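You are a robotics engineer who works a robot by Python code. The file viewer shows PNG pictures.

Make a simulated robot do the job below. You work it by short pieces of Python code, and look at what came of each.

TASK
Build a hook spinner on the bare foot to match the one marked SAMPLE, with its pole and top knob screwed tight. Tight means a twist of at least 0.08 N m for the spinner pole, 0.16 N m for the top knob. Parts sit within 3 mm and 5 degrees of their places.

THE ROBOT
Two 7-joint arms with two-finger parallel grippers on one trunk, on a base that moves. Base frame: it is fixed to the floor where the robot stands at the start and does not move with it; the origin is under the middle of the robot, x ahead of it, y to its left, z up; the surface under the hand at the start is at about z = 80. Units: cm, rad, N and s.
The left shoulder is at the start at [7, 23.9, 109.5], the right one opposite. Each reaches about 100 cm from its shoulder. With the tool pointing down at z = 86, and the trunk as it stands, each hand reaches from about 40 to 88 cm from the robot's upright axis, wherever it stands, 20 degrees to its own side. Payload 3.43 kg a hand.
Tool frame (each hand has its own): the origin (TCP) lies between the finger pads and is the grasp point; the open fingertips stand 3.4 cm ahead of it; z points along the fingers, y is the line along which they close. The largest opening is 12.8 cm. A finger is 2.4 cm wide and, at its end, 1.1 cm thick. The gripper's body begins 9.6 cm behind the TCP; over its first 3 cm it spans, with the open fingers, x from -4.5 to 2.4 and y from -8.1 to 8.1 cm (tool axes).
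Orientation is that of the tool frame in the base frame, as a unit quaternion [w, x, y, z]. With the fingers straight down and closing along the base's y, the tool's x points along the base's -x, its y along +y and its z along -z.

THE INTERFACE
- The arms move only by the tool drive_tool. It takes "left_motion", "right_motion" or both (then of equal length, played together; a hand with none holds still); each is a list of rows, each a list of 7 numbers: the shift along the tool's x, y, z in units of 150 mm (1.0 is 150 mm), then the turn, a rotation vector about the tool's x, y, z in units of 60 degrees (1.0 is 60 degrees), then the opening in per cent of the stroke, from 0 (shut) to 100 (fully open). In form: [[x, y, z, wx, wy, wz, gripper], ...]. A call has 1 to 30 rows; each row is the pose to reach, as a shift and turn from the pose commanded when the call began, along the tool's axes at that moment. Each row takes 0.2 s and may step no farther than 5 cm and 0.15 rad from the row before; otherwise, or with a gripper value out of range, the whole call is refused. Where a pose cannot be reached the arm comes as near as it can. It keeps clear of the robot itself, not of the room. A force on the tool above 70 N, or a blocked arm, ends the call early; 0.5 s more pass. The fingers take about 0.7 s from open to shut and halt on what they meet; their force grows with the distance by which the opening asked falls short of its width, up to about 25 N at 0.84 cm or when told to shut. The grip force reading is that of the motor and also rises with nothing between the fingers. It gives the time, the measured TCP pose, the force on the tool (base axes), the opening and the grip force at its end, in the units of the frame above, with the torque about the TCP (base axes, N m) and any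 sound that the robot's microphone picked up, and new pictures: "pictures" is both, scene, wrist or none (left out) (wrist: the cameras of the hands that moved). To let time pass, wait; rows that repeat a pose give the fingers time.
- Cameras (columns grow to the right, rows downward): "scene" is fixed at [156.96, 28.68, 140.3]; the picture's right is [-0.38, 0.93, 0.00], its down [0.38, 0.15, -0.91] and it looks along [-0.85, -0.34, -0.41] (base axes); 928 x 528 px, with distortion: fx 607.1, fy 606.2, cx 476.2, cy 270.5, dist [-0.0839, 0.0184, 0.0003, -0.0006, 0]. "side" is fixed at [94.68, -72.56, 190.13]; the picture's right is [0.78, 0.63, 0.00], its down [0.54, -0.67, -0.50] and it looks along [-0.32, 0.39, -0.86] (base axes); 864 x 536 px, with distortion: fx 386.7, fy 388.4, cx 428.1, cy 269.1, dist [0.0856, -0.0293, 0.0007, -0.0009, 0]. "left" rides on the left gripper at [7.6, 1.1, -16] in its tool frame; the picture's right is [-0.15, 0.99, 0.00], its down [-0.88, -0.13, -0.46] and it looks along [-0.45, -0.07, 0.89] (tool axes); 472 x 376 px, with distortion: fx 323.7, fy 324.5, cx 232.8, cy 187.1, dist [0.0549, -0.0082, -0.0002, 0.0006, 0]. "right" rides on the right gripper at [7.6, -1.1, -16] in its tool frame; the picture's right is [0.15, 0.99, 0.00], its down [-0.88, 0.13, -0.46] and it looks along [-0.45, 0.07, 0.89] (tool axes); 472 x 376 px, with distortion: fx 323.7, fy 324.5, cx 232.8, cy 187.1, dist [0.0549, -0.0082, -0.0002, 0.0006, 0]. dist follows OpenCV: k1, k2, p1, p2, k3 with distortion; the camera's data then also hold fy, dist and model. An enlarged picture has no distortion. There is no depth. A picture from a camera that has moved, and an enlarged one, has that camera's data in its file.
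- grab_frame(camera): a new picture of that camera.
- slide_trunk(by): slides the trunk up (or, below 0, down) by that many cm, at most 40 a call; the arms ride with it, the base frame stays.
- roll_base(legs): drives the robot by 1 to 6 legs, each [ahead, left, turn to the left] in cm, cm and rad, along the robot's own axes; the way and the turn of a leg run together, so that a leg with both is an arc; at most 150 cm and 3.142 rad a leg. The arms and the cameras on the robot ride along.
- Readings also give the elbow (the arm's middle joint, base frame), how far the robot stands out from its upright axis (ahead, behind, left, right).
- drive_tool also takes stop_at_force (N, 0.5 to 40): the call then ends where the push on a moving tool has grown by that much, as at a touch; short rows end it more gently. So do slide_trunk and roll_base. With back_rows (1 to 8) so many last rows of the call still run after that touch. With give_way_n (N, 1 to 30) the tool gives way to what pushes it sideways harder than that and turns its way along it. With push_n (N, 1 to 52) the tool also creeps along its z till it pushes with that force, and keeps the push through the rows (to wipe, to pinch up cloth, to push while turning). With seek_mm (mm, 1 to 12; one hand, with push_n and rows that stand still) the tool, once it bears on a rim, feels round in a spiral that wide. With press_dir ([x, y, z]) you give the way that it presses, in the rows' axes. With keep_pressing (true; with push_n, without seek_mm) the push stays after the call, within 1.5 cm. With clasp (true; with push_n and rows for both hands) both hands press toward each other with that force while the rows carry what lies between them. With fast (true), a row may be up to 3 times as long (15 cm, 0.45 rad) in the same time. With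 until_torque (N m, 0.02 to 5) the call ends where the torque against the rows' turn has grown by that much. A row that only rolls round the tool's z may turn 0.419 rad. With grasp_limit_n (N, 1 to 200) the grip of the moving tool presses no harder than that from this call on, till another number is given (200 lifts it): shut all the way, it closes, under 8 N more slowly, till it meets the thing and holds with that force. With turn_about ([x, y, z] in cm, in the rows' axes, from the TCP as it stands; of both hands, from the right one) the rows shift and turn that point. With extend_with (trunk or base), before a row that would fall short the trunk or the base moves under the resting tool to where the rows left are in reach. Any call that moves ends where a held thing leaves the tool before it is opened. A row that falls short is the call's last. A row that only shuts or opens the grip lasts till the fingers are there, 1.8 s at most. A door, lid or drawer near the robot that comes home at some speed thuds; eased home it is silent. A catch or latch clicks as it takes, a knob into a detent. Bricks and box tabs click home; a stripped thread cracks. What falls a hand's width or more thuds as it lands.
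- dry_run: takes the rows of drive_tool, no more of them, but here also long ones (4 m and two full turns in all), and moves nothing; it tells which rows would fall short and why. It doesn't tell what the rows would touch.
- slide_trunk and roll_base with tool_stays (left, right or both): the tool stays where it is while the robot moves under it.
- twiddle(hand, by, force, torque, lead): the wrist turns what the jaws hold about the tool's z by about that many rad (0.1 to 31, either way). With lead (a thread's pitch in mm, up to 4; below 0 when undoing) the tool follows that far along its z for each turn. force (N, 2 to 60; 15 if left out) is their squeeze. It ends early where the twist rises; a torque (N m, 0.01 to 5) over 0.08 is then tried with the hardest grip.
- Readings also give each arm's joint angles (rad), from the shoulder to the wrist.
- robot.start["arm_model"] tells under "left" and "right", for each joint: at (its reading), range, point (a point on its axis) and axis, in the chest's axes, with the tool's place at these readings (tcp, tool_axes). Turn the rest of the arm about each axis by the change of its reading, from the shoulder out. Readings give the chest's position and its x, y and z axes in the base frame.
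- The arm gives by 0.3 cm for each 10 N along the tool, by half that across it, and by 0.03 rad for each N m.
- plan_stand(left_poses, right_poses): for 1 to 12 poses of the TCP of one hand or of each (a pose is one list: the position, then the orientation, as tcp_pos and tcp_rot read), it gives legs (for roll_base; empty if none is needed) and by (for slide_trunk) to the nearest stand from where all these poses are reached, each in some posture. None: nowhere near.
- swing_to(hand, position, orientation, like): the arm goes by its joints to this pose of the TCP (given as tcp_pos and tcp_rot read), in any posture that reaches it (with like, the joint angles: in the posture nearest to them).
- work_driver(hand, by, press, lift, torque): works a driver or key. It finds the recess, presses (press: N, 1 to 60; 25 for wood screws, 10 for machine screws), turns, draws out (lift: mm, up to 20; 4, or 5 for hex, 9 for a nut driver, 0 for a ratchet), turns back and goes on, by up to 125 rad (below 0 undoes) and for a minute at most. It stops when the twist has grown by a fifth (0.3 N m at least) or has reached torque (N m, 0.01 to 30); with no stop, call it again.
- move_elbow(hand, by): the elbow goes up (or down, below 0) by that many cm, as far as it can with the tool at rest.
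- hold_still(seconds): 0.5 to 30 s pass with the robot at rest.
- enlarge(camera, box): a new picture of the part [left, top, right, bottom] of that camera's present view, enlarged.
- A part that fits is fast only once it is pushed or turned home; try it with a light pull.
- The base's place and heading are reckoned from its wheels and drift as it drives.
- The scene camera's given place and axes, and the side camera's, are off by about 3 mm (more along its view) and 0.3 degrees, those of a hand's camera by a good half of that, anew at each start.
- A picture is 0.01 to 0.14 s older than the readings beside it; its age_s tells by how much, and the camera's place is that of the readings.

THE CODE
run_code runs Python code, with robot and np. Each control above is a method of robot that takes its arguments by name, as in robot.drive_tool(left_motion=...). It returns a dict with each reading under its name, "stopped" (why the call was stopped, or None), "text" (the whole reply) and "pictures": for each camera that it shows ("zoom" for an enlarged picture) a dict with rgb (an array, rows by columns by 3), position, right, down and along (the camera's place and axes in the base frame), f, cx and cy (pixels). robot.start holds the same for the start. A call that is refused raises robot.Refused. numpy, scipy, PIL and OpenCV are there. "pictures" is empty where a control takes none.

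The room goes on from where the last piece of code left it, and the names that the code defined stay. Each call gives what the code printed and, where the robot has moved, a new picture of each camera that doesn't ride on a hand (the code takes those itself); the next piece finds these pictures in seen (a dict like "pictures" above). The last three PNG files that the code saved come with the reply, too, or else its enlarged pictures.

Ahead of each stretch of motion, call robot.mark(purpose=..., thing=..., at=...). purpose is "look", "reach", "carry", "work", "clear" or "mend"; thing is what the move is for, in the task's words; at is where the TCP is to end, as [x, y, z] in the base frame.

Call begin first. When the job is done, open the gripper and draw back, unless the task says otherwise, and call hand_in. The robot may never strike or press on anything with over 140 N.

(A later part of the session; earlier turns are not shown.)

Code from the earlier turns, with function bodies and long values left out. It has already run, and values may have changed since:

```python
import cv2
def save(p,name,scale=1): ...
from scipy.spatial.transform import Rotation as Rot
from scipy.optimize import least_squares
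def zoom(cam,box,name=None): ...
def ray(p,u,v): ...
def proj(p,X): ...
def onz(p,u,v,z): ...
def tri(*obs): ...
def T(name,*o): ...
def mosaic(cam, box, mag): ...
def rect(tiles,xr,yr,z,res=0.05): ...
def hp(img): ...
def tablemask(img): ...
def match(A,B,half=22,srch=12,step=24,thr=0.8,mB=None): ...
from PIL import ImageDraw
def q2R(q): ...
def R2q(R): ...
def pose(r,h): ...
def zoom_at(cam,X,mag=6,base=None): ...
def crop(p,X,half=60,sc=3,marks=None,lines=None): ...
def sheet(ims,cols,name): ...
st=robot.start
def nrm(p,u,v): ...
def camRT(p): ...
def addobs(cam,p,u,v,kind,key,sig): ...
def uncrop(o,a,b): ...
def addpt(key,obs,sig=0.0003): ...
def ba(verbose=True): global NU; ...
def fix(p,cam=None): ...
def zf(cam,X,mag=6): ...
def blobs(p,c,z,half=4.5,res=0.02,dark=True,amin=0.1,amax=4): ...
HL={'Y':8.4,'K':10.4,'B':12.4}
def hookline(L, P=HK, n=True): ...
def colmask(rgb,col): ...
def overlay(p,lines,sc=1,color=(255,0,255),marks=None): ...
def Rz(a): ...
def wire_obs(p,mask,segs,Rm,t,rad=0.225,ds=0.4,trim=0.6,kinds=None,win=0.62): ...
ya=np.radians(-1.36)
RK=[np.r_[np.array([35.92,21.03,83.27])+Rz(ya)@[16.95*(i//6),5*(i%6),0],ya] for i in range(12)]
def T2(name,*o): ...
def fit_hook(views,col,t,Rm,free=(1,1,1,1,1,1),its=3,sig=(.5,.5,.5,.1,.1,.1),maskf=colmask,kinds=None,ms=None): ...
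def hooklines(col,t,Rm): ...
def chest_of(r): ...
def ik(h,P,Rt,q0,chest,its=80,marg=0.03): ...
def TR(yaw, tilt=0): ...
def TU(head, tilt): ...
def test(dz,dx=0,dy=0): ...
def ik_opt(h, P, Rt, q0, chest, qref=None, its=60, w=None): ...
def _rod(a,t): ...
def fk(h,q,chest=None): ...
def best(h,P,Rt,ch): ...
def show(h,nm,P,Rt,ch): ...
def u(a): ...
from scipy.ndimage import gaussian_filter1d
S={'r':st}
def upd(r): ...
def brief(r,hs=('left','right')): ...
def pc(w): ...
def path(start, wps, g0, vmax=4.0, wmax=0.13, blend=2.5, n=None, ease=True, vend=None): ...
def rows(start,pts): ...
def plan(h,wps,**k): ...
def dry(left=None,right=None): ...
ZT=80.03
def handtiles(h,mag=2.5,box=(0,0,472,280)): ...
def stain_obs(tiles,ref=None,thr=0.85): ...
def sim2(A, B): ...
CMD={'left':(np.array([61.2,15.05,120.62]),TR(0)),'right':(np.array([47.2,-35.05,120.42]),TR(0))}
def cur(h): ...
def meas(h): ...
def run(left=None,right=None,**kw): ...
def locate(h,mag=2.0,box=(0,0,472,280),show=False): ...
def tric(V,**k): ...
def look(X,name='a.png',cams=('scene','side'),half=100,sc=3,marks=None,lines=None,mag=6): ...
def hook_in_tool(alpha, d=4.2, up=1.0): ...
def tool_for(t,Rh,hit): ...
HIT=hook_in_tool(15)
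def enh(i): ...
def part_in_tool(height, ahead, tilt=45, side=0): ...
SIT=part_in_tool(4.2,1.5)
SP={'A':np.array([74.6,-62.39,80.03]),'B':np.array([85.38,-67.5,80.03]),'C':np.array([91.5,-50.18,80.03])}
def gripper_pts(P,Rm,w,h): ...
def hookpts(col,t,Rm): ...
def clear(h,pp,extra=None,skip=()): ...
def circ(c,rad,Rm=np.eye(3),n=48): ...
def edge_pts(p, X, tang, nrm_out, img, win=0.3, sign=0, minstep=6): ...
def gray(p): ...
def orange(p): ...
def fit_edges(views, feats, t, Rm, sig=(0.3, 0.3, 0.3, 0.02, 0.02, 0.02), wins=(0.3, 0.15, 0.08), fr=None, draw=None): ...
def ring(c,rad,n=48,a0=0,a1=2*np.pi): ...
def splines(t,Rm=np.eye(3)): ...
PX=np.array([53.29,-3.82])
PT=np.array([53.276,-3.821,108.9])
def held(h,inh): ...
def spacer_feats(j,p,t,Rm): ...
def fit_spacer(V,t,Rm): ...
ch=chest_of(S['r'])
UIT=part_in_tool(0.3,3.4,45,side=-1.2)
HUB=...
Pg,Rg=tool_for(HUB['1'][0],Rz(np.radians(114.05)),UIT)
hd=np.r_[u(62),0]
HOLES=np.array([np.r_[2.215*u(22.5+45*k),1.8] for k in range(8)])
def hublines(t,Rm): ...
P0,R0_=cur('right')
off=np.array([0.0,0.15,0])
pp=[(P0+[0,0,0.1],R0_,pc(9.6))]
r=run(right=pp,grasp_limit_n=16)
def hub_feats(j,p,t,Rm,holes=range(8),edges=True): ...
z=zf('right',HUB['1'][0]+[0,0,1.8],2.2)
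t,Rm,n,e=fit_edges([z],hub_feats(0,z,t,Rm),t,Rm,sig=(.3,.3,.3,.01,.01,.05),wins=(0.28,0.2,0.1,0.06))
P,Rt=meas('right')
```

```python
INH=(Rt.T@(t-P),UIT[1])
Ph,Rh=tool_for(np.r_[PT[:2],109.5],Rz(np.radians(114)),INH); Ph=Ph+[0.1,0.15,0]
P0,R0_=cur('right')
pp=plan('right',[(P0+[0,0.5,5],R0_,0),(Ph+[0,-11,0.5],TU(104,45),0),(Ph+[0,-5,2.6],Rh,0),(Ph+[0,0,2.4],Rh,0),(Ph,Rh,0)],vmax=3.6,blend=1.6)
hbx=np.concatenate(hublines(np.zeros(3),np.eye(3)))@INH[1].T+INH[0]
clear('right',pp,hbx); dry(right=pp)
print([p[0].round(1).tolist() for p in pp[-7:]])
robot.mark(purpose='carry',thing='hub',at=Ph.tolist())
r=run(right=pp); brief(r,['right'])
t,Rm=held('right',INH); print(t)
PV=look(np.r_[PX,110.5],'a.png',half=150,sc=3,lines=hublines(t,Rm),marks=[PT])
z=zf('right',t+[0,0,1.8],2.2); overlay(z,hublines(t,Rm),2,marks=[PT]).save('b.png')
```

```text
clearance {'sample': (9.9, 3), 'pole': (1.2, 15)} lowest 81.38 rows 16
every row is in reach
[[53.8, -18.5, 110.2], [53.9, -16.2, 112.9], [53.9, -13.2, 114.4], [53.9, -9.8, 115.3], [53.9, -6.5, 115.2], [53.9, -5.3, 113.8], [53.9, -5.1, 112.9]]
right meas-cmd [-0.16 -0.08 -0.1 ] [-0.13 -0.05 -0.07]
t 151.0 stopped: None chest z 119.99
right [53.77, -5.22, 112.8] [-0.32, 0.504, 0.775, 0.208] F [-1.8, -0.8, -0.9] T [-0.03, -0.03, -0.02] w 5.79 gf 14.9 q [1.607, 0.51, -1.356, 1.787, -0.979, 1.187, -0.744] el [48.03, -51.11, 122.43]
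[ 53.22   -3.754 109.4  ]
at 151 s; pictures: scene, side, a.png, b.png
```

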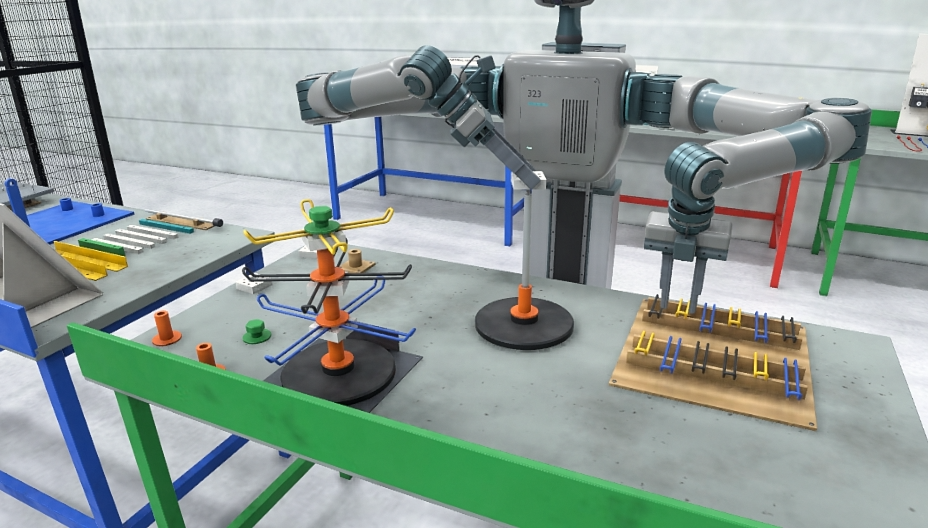

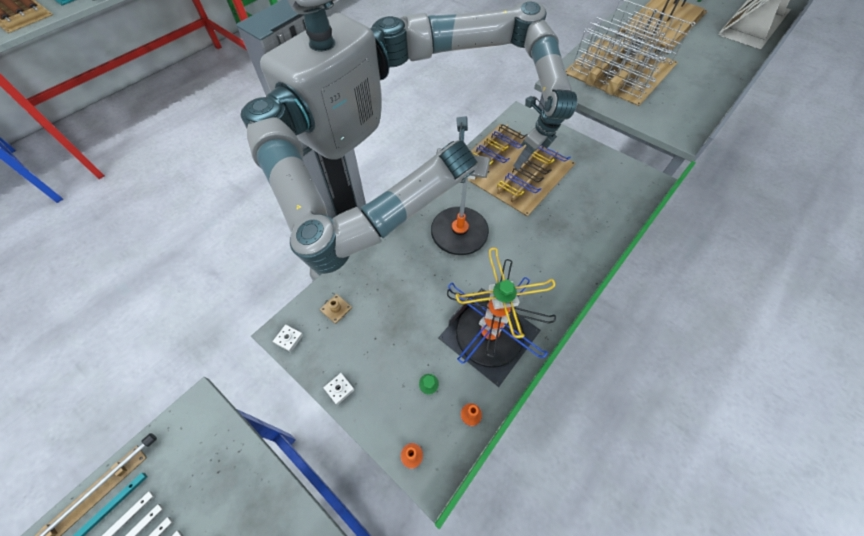

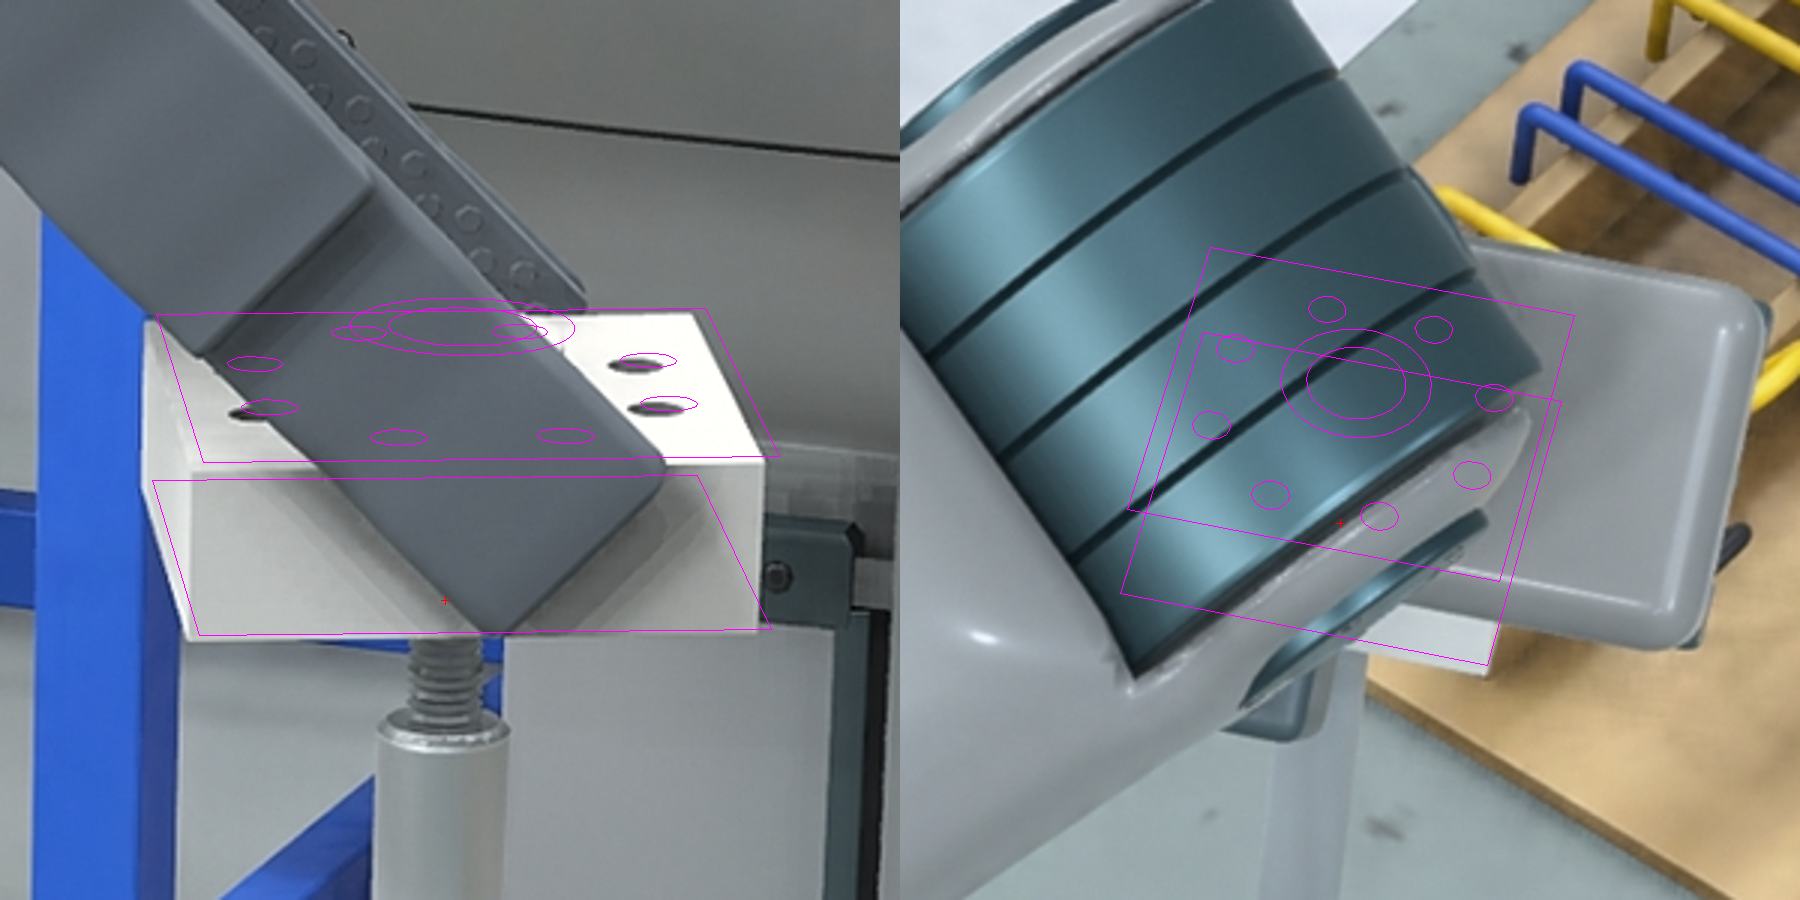

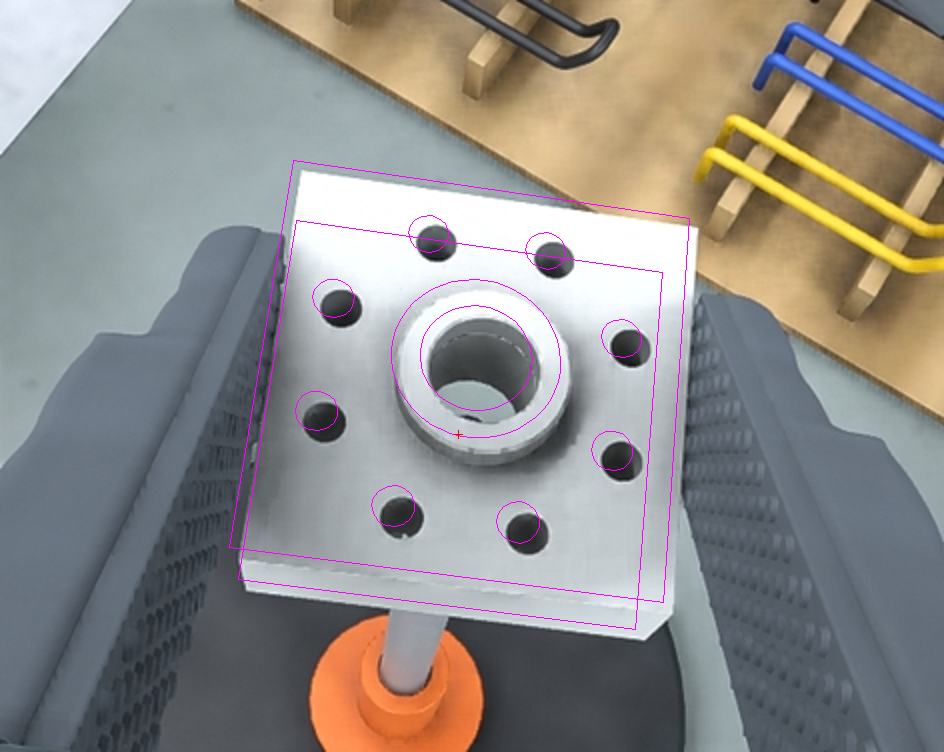

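```python
g_=robot.grab_frame(camera='right'); print(g_['text']); print([k for k in g_]); print(g_['pictures']['right']['position'],z['raw']['position'])
MOUNT={}
for h in ('left','right'):
    Rc,Tc=camRT(st['pictures'][h]); P,Rt=pose(st,h); MOUNT[h]=(Rt.T@(Tc-P),Rt.T@Rc); print(h,MOUNT[h])
def tool_from_cam(p):
    h=p['cam']; Rc,Tc=camRT(p['raw'] if p.get('fixed') else p); Rt=Rc@MOUNT[h][1].T; return Tc-Rt@MOUNT[h][0],Rt
print(tool_from_cam(z)[0],meas('right')[0],cur('right')[0])
t1,R1,n,e=fit_edges([z],hub_feats(0,z,t,Rm),t,Rm,sig=(.3,.3,.3,.01,.01,.05),wins=(0.28,0.2,0.1,0.06)); print('hand',t1,Rot.from_matrix(R1).as_euler('ZYX',degrees=True),n,e)
P,Rt=tool_from_cam(z); print('in tool',Rt.T@(t1-P))
sc_=PV['scene']; o=PV['sceneo']
pix=[(144,322),(190,472),(765,461),(695,314),(188,641),(757,634)]
cs=np.array([[a,b,c] for c in (0,1.8) for a in (-2.9,2.9) for b in (-2.9,2.9)])
uv=np.array([uncrop(o,*q) for q in pix]); pr=proj(sc_,cs@R1.T+t1); idx=[np.linalg.norm(pr-q,axis=1).argmin() for q in uv]
print('px offsets',(uv-pr[idx]).round(1).tolist(), 'cm per px',(t1-sc_['position'])@sc_['along']/sc_['f'])
# the spacer below as seen by the hand camera
print('spacer flange by hand cam',onz(z,397/2,697/2,83.3), 'top',onz(z,405/2,668/2,88.8))
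L=locate('right')
```

```text
taken
['stopped', 'text', 'taken', 'pictures']
[ 55.38 -11.01 129.57] [ 55.38 -11.01 129.57]
left (array([  7.519,   1.245, -15.975]), array([[-0.148, -0.88 , -0.451],
       [ 0.989, -0.132, -0.066],
       [-0.001, -0.456,  0.89 ]]))
right (array([  7.562,  -1.142, -15.963]), array([[ 0.146, -0.881, -0.45 ],
       [ 0.989,  0.129,  0.067],
       [-0.001, -0.455,  0.89 ]]))
[ 54.004  -5.151 112.924] [ 53.77  -5.22 112.8 ] [ 53.93   -5.144 112.896]
hand [ 53.397  -3.825 109.43 ] [113.978  -0.31   -0.254] [16, 16, 16, 16, 16, 16, 16, 16, 32] 0.004
in tool [-1.434 -0.011  3.504]
px offsets [[0.3, 1.3], [-0.1, 2.7], [-0.5, 2.5], [0.9, 1.8], [0.1, 1.1], [-1.0, 2.2]] cm per px 0.031063650094894996
spacer flange by hand cam [53.485 -3.744 83.3  ] top [53.481 -3.776 88.8  ]
right n 14 true-reading [-0.103  0.011 -0.17 ] [-0.027  0.167 -0.012] rms 0.64 true [ 53.667  -5.209 112.63 ]
at 151 s; pictures: 227_zoom.png, 228_zoom.png, 229_zoom.png
```

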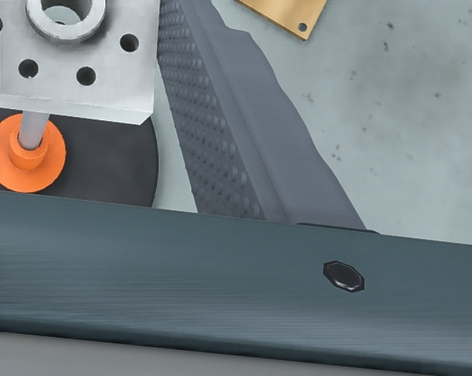

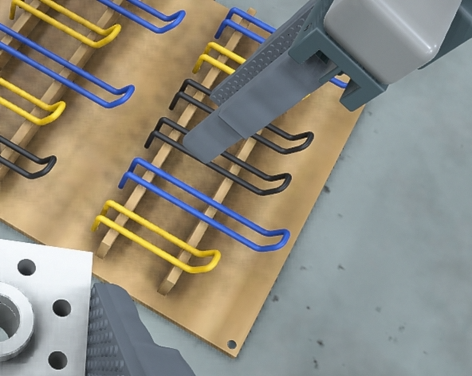

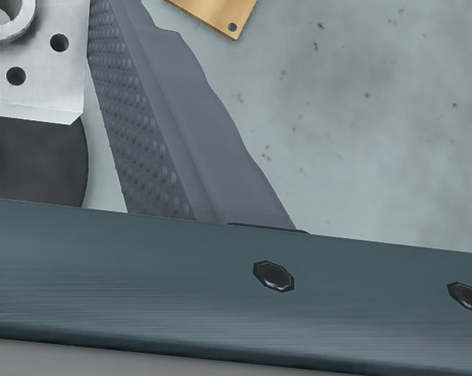

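```python
def locate(h,mag=2.0,box=(0,0,472,280),quiet=False):
    ts=handtiles(h,mag,box); A,B,img=stain_obs(ts)
    if A is None or len(A)<4: print('few stains'); return None
    p=fix(ts[0]); Rc,Tc=camRT(p); uv=proj(p,np.c_[B,np.full(len(B),ZT)]); A3=np.c_[A,np.full(len(A),ZT)]
    P,Rm=tool_from_cam(p)
    def f(x):
        dR=Rot.from_rotvec(x[3:]).as_matrix(); R2=dR@Rc; q=dict(p,position=P+x[:3]+dR@(Tc-P),right=R2[:,0],down=R2[:,1],along=R2[:,2])
        return np.r_[((proj(q,A3)-uv)/p['f']/0.0006).ravel(),x/np.r_[[0.12]*3,[0.002]*3]]
    s=least_squares(f,np.zeros(6),loss='soft_l1',x_scale=[1,1,1,.02,.02,.02]); x=s.x
    Pt,Rt=P+x[:3],Rot.from_rotvec(x[3:]).as_matrix()@Rm
    if not quiet: print(h,'n',len(A),'rms',np.sqrt((s.fun[:-6]**2).mean()).round(2),'true',Pt,'true-cmd',Pt-cur(h)[0],np.degrees(Rot.from_matrix(Rt@cur(h)[1].T).as_rotvec()))
    return Pt,Rt
def slide_rows(P1,Rm,total,g=0):
    ds=[0.4,1.1,1.7,2.2,3,4]; d=4
    while d<total-4.3: d+=2.5; ds.append(d)
    ds+=[x for x in (total-1.7,total-0.7,total-0.2,total+0.1,total+0.35) if x>ds[-1]+0.15]
    return [(P1+[0,0,-d],Rm,g) for d in ds]
P0,R0_=cur('right')
pp=slide_rows(P0,R0_,20.5); dry(right=pp)
robot.mark(purpose='carry',thing='hub',at=(P0+[0,0,-20.5]).tolist())
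r=run(right=pp,stop_at_force=6); brief(r,['right'])
t,Rm=np.r_[PX,88.8],Rz(np.radians(114))
PV=look(t+[0,0,1],'a.png',half=150,sc=3,lines=hublines(t,Rm))
```

```text
every row is in reach
right meas-cmd [-0.01 -0.07  0.26] [ 0.01  0.17 -0.08]
t 159.8 stopped: None chest z 120.2
right [53.92, -5.21, 92.31] [-0.322, 0.504, 0.774, 0.208] F [-0.8, -0.6, 3.7] T [0.0, 0.01, 0.02] w 5.79 gf 14.8 q [1.312, 0.517, -1.506, 1.772, -1.204, 1.004, -0.925] el [46.59, -51.54, 110.88]
at 160 s; pictures: scene, side, a.png
```

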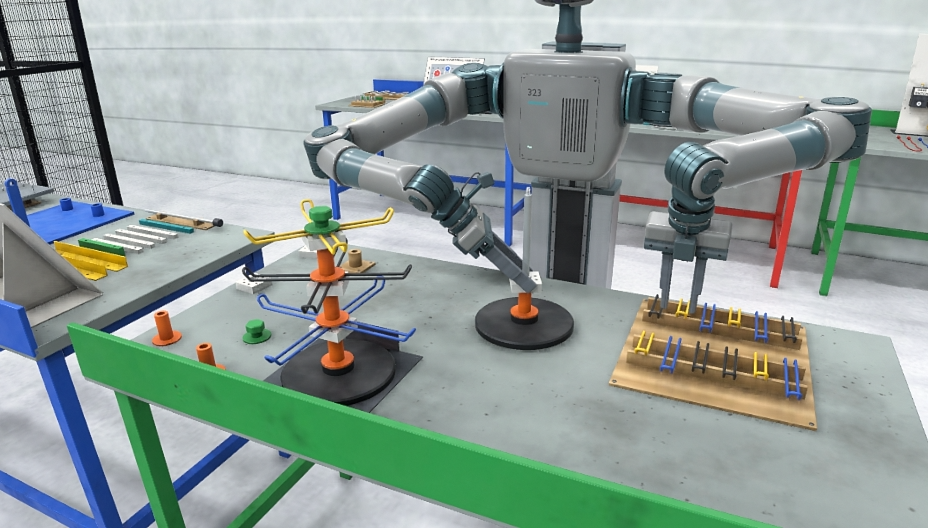

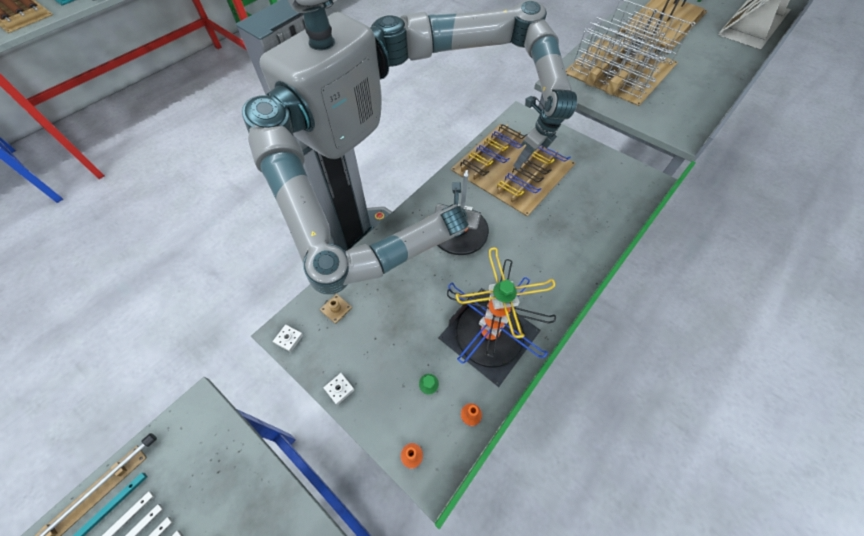

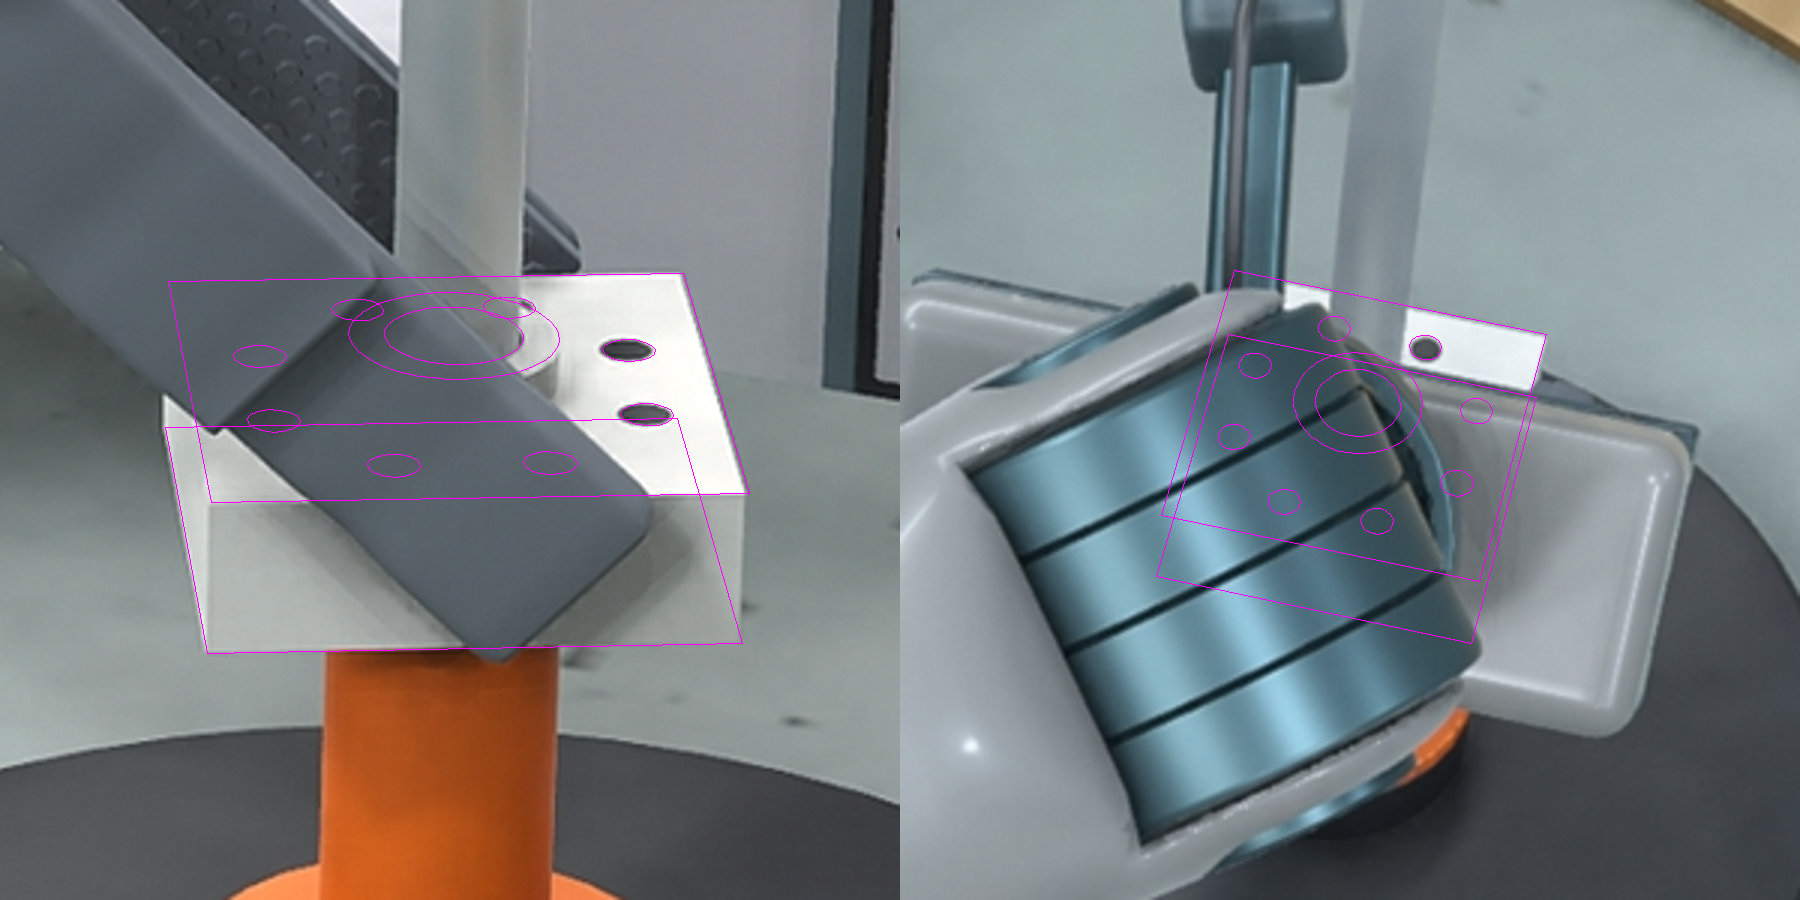

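```python
P0,R0_=cur('right'); hd=np.r_[u(114),0]
Pg,Rg=tool_for(SP['B'],Rz(np.radians(0)),SIT); Pg=Pg+[0.15,0.05,0.05]
P1=P0+[0,0,0.25]
pp=path((P1,R0_),[(P1-hd*5.5+[-1,0,1.5],R0_,pc(8)),(np.array([54,-32,96.]),TU(78,45),pc(6)),(np.array([61,-56,95.]),TU(30,45),pc(4.8)),(Pg+[-5.5,0,5],Rg,pc(4.6)),(Pg,Rg,pc(4.4))],pc(7.6),vmax=3.8,blend=2.5)
clear('right',pp); dry(right=pp); print([p[0].round(1).tolist() for p in pp[:4]])
```

```text
clearance {'sample': (5.7, 0), 'pole': (3.7, 0)} lowest 82.09 rows 24
every row is in reach
[[54.2, -6.2, 92.6], [54.7, -8.7, 93.3], [55.0, -12.3, 94.0], [54.9, -15.9, 94.4]]
at 160 s; pictures: scene, side
```

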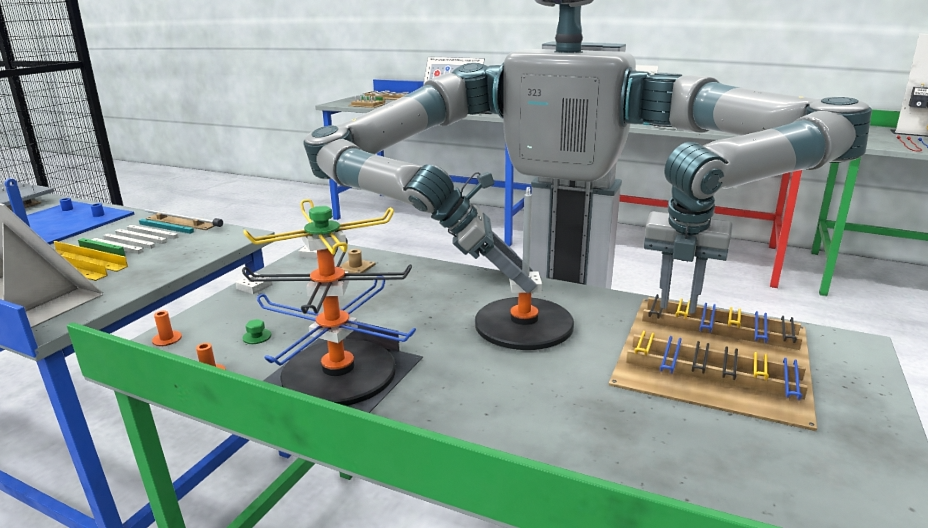

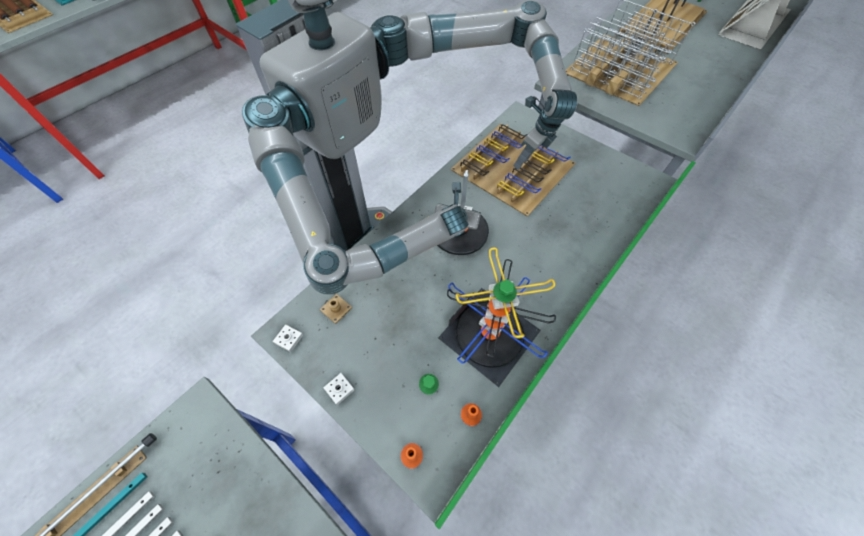

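```python
def jpath(h,pp,every=3):
    ch=chest_of(S['r']); q=np.array(S['r'][h+'_joint angles']); out=[]
    for P,Rm,g in pp:
        q,e,m,j,el=ik_opt(h,P,Rm,q,ch,its=25); out.append(np.r_[q,e,el[2]])
    out=np.array(out); print(out[::-1][::every][::-1].round(2))
pp=path((P1,R0_),[(P1-hd*5.5+[-1,0,1.5],R0_,pc(8)),(np.array([53.5,-32,96.]),TU(76,38),pc(6)),(np.array([61,-57,95.]),TU(28,30),pc(4.8)),(Pg+[-5.5,0,5],TU(0,42),pc(4.6)),(Pg,Rg,pc(4.4))],pc(7.6),vmax=3.8,blend=2.5)
clear('right',pp); jpath('right',pp)
robot.mark(purpose='clear',thing='hub',at=P1.tolist())
r=run(right=[(P1,R0_,pc(7.6))])
robot.mark(purpose='reach',thing='spacer',at=Pg.tolist())
r=run(right=pp); brief(r,['right'])
def fit_hub(views,t,Rm,sig=(.2,.2,.15,.06,.06,.15),wins=(0.28,0.2,0.1,0.06)):
    ft=sum([hub_feats(j,p,t,Rm) for j,p in enumerate(views)],[])
    return fit_edges(views,ft,t,Rm,sig=sig,wins=wins)
def eul(Rm): return Rot.from_matrix(Rm).as_euler('ZYX',degrees=True).round(2)
t,Rm=np.r_[PX,88.8],Rz(np.radians(24))
PV=look(t+[0,0,1],'a.png',half=150,sc=3)
t,Rm,n,e=fit_hub([PV['scene'],PV['side']],t,Rm); print(t,eul(Rm),n,e); HB=(t,Rm)
sheet([crop(PV[c],t+[0,0,1],150,3,lines=hublines(t,Rm))[0] for c in ('scene','side')],2,'a.png')
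L=locate('left')
```

```text
clearance {'sample': (5.7, 0), 'pole': (3.7, 0)} lowest 82.09 rows 24
[[  1.32   0.67  -1.46   1.82  -1.17   1.05  -0.94   0.   111.64]
 [  1.34   0.97  -1.47   2.04  -1.3    0.95  -0.67   0.   114.44]
 [  1.36   1.23  -1.48   2.12  -1.42   0.91  -0.44   0.   116.95]
 [  1.37   1.35  -1.49   2.04  -1.5    0.92  -0.26   0.   118.13]
 [  1.38   1.4   -1.49   1.89  -1.61   0.94  -0.05   0.   118.57]
 [  1.33   1.29  -1.49   1.63  -1.73   0.81   0.12   0.   117.04]
 [  1.27   1.12  -1.46   1.3   -1.83   0.67   0.25   0.   114.16]
 [  1.19   0.94  -1.42   1.    -1.74   0.54   0.09   0.   110.57]]
right meas-cmd [-0.01 -0.09  0.01] [ 0.01  0.17 -0.08]
right meas-cmd [-0.13 -0.09 -0.2 ] [ 0.19 -0.03 -0.17]
t 166.9 stopped: None chest z 120.02
right [84.34, -67.54, 85.14] [-0.001, 0.924, -0.002, 0.383] F [0.3, 0.3, 0.2] T [-0.01, 0.0, 0.0] w 4.41 gf 0.1 q [1.25, 0.965, -1.522, 1.03, -1.712, 0.504, 0.134] el [34.82, -66.35, 111.61]
[53.307 -3.854 88.795] [23.96  0.03  0.04] [16, 16, 16, 6, 12, 16, 16, 16, 24, 16, 16, 6, 16, 16, 16, 16, 16, 23] 0.008
few stains
at 167 s; pictures: scene, side, a.png
```

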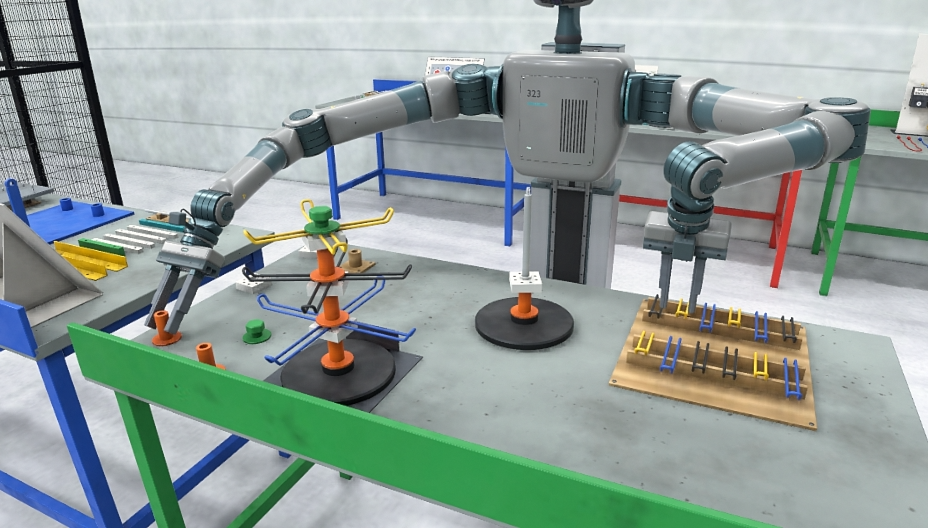

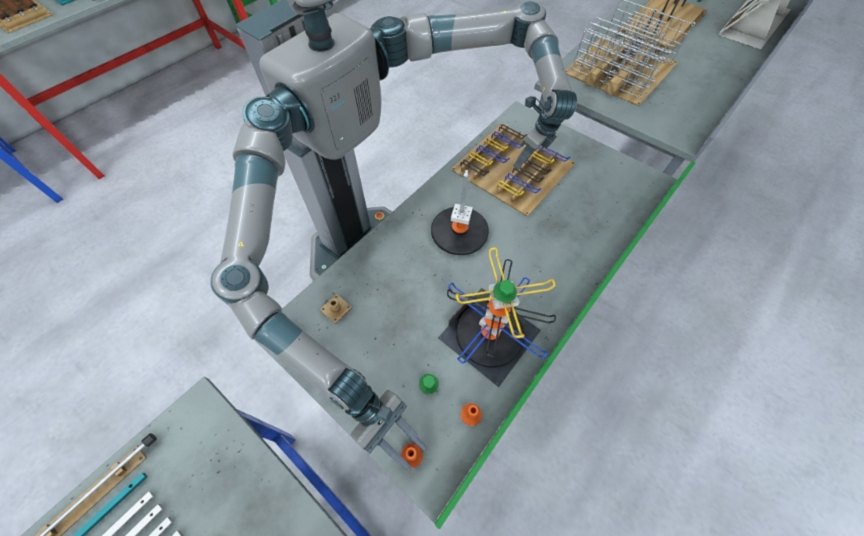

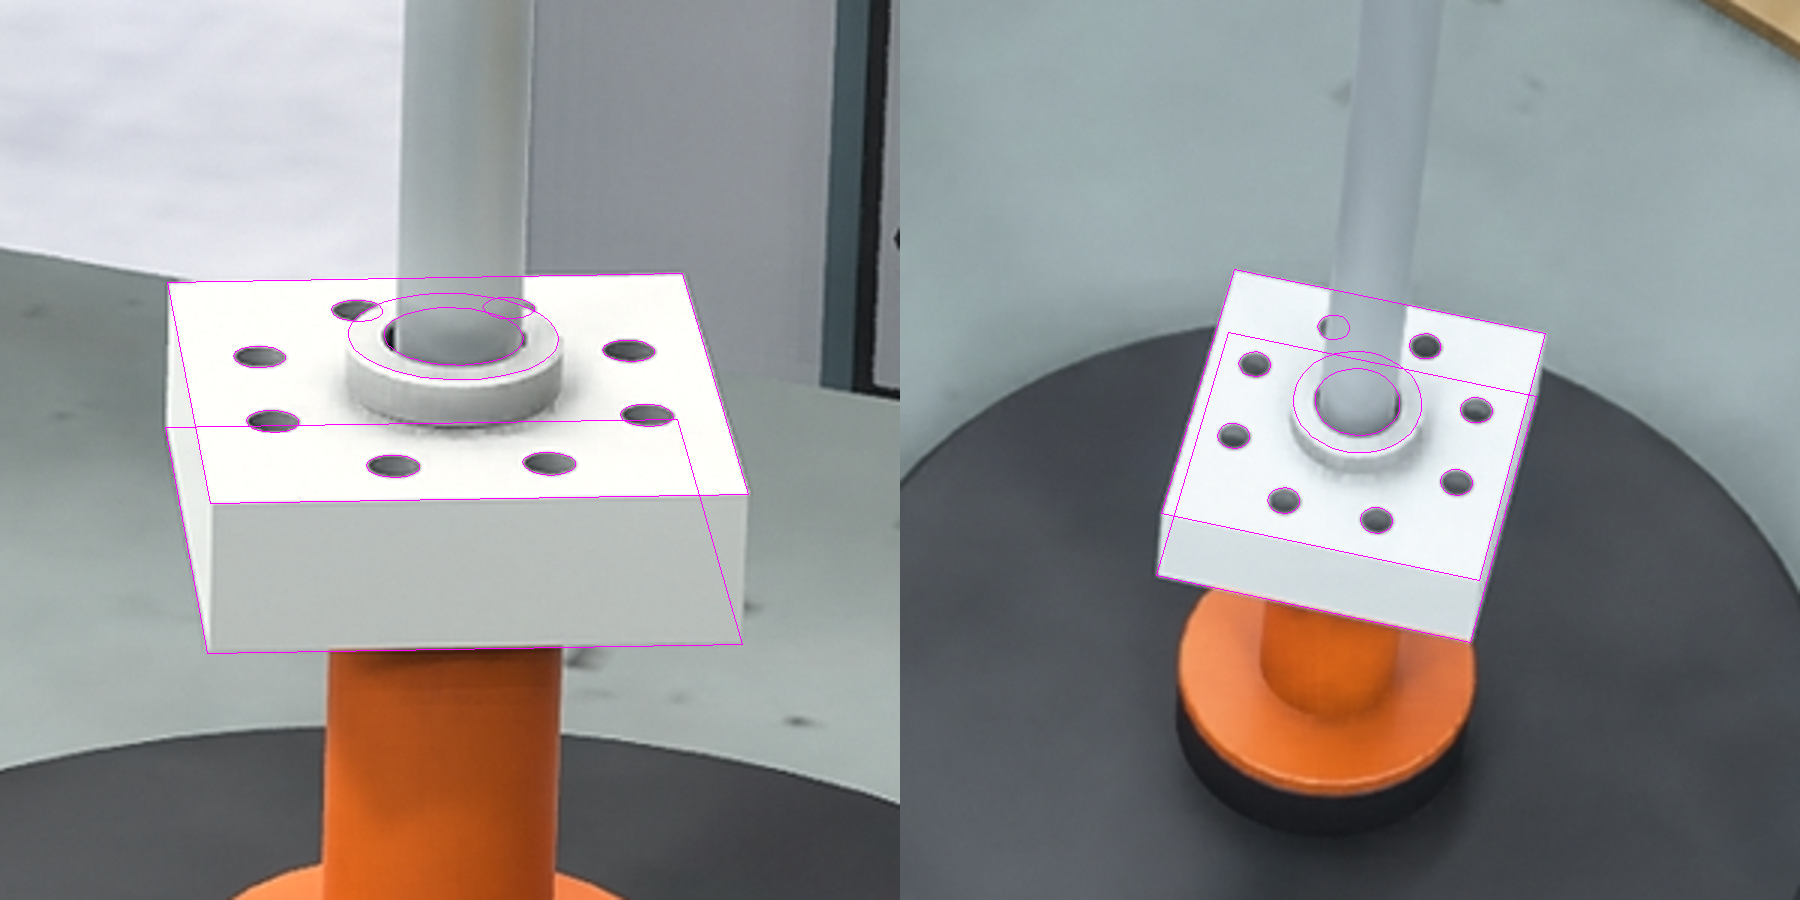

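```python
z=zf('left',RK[7][:3]+[3,0,0],2.0)
t,Rm,n,e=fit_hook([z],'B',RK[7][:3],Rz(ya),free=(1,1,0,0,0,1)); P,Rt=tool_from_cam(z)
print(t,eul(Rm),n,e,'cam tool',P,'cmd',cur('left')[0],'true tool ~',P+RK[7][:3]-t, eul(Rt@cur('left')[1].T))
overlay(z,hooklines('B',t,Rm),2).save('a.png')
```

```text
[52.98  25.457 83.27 ] [-1.24  0.    0.  ] [59] 0.005974121811273424 cam tool [57.647 25.101 94.705] cmd [57.804 25.512 94.588] true tool ~ [57.651 25.271 94.705] [ 0.51  0.01 -0.09]
at 167 s; pictures: a.png
```

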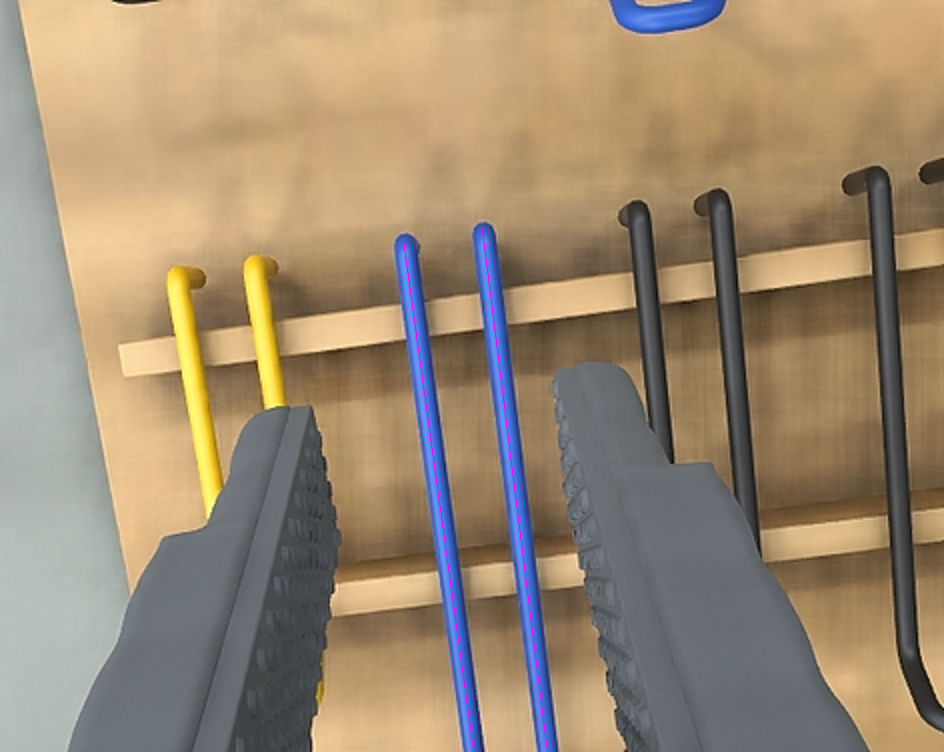

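```python
CMD['left']=(CMD['left'][0]+[-0.16,-0.22,0.0],Rz(np.radians(0.35))@CMD['left'][1])
def centerline(col,rb=0.3):
    L=HL[col]; out=[]
    for s in (-1,1):
        y=s*0.85; pts=[[0,y,z_] for z_ in np.arange(-1.75,-rb,0.1)]
        pts+=[[rb-rb*np.cos(a),y,-rb+rb*np.sin(a)] for a in np.linspace(0,np.pi/2,7)]
        pts+=[[x,y,0] for x in np.arange(rb+0.1,L-0.3,0.1)]
        out.append(np.array(pts))
    return out
def raydist(o,X,C):
    d=X-o; d/=np.linalg.norm(d,axis=1)[:,None]; V=C-o; al=d@V.T
    return np.sqrt(np.maximum((V**2).sum(1)[None]-al**2,0)).min(1)
def hit_box(o,X,lo,hi):
    d=X-o; d[abs(d)<1e-9]=1e-9; t1=(np.array(lo)-o)/d; t2=(np.array(hi)-o)/d
    a=np.minimum(t1,t2).max(1); b=np.maximum(t1,t2).min(1); return (a<b)&(a<1.02)&(b>0)
def occl(o,X,tool=None,w=2.1,pole=True,own=False):
    m=np.zeros(len(X),bool)
    if tool is not None:
        P,Rt=tool; o2=Rt.T@(o-P); X2=(X-P)@Rt
        for s in (-1,1):
            a,b=sorted((s*(w/2-0.12),s*(w/2+1.35))); m|=hit_box(o2,X2,[-1.35,a,-10],[1.35,b,3.55])
            a,b=sorted((s*(w/2-0.12),s*(w/2+1.9))); m|=hit_box(o2,X2,[-1.35,a,-10],[1.35,b,-0.6])
        if not own: m|=hit_box(o2,X2,[-2.6,-7.5,-15],[2.6,7.5,-9.4])|hit_box(o2,X2,[-5,-5,-30],[5,5,-9.4])
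    if pole:
        C=np.array([[PX[0],PX[1],z_] for z_ in np.arange(86,109,0.4)]); d=X-o; Ln=np.linalg.norm(d,axis=1); d=d/Ln[:,None]; V=C-o; al=d@V.T
        m|=((np.sqrt(np.maximum((V**2).sum(1)[None]-al**2,0))<0.85)&(al<Ln[:,None])).any(1)
    return m
WR=0.24
def hook_feats(j,p,col,t,Rm,tool=None,xmax=99):
    o=Rm.T@(p['position']-t); CL=centerline(col); allc=np.concatenate(CL); X=[];No=[];Tg=[]
    for C in CL:
        T_=np.gradient(C,axis=0); T_/=np.linalg.norm(T_,axis=1)[:,None]
        for i,(c,tg) in enumerate(zip(C,T_)):
            v=(c-o)/np.linalg.norm(c-o)
            if c[0]>xmax: continue
            if c[0]<0.31 and c[2]>-0.31 or i==0:
                e1=np.cross(v,[0.3,0.9,0.1]); e1/=np.linalg.norm(e1); e2=np.cross(v,e1)
                ns=[np.cos(a)*e1+np.sin(a)*e2 for a in np.arange(0,6.28,0.3)+0.07*i]
            elif c[0]>0.31 and i%3: continue
            else:
                n=np.cross(v,tg)
                if np.linalg.norm(n)<0.05: continue
                n/=np.linalg.norm(n); ns=[n,-n]
            for n in ns: X.append(c+WR*n); No.append(n); Tg.append(np.cross(v,n))
    X,No,Tg=map(np.array,(X,No,Tg))
    k=(raydist(o,X,allc)>WR-0.006)&(raydist(o,X+0.12*No,allc)>WR+0.09)&~occl(p['position'],X@Rm.T+t,tool,own=p['cam']=='left')
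    f=np.asarray(p['rgb']).astype(np.float32); s=f.sum(2)+30
    img=np.dstack([(f[...,0]-f[...,2])/s*300,(f[...,1]*2-f[...,0]-f[...,2])/s*150,np.log(s)*(40 if col=='K' else 12)])
    return [(j,img,X[k],Tg[k],No[k],0,3)]
def edge_pts(p,X,tang,nrm_out,img,win=0.3,sign=0,minstep=6):
    out=[]; h,w=img.shape[:2]
    if len(X)==0: return out
    U0=proj(p,X); U1=proj(p,X+0.05*tang); U2=proj(p,X+0.05*nrm_out); SC=p['f']/((X-p['position'])@p['along'])
    for i in range(len(X)):
        d=U1[i]-U0[i]
        if np.linalg.norm(d)<1e-3: continue
        d/=np.linalg.norm(d); n=np.array([-d[1],d[0]])
        if n@(U2[i]-U0[i])<0: n=-n
        sc=SC[i]; m=max(3,int(win*sc)); q=np.arange(-m,m+0.1,0.5); Q=U0[i]+q[:,None]*n
        if Q.min()<1 or Q[:,0].max()>w-2 or Q[:,1].max()>h-2: continue
        v=cv2.remap(img,Q[:,0].astype(np.float32)[None],Q[:,1].astype(np.float32)[None],cv2.INTER_LINEAR)[0]
        g=np.gradient(gaussian_filter1d(v,1.6,axis=0),axis=0)*2
        g=np.linalg.norm(g,axis=1) if g.ndim==2 else (g*sign if sign else abs(g)); k=g[1:-1].argmax()+1
        if g[k]<minstep or g[k]<g[k-1] or g[k]<g[k+1]: continue
        dk=0.5*(g[k-1]-g[k+1])/(g[k-1]-2*g[k]+g[k+1]-1e-9)
        out.append((i,U0[i]+(q[k]+dk*0.5)*n,n,sc))
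    return out
def fit_hook2(views,col,t,Rm,tool,sig=(.3,.2,.1,.01,.01,.02),wins=(0.22,0.12,0.07),xmax=99):
    for w_ in (wins[:2],wins[1:]):
        ft=sum([hook_feats(j,p,col,t,Rm,tool,xmax) for j,p in enumerate(views)],[])
        t,Rm,n,e=fit_edges(views,ft,t,Rm,sig=sig,wins=w_)
    return t,Rm,n,e,ft
def drawft(p,ft,j,t,Rm,sc=2,lines=()):
    im=overlay(p,lines,sc); d=ImageDraw.Draw(im)
    for f in ft:
        if f[0]!=j or len(f[2])==0: continue
        for a,b in (proj(p,f[2]@Rm.T+t)+0.5)*sc-0.5: d.ellipse([a-1,b-1,a+1,b+1],fill=(255,0,0))
    return im
Pg,Rg=tool_for(RK[7][:3],Rz(ya),HIT)
pp=plan('left',[(Pg+[0,0,4],Rg,pc(3.6)),(Pg,Rg,pc(3.5))],vmax=2.5,blend=1); pp.append((Pg,Rg,0))
robot.mark(purpose='reach',thing='blue hook',at=Pg.tolist())
r=run(left=pp,grasp_limit_n=18); brief(r,['left'])
z=zf('left',RK[7][:3]+[3,0,0],2.0); tl=tool_from_cam(z); t,Rm=tl[0]+tl[1]@HIT[0],tl[1]@HIT[1]
t,Rm,n,e,ft=fit_hook2([z],'B',t,Rm,tl); print(t,eul(Rm),n,e,'in tool',tl[1].T@(t-tl[0]),HIT[0],eul(HIT[1].T@tl[1].T@Rm))
drawft(z,ft,0,t,Rm).save('a.png')
```

```text
left meas-cmd [ 0.1  -0.17  0.2 ] [ 0.26  0.06 -0.18]
t 169.3 stopped: None chest z 120.52
left [57.9, 25.34, 85.79] [-0.131, 0.013, 0.991, 0.004] F [0.8, -0.6, 1.2] T [0.0, -0.07, -0.02] w 2.13 gf 16.3 q [1.482, 0.89, -1.752, 1.665, -1.478, 1.518, -2.403] el [38.06, 46.31, 117.12]
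[53.085 25.379 83.132] [-1.41 -0.21 -1.73] [176] 0.004 in tool [ 3.958 -0.027  3.782] [4.057 0.    3.487] [ 0.1  -0.24 -1.94]
at 169 s; pictures: scene, side, a.png
```

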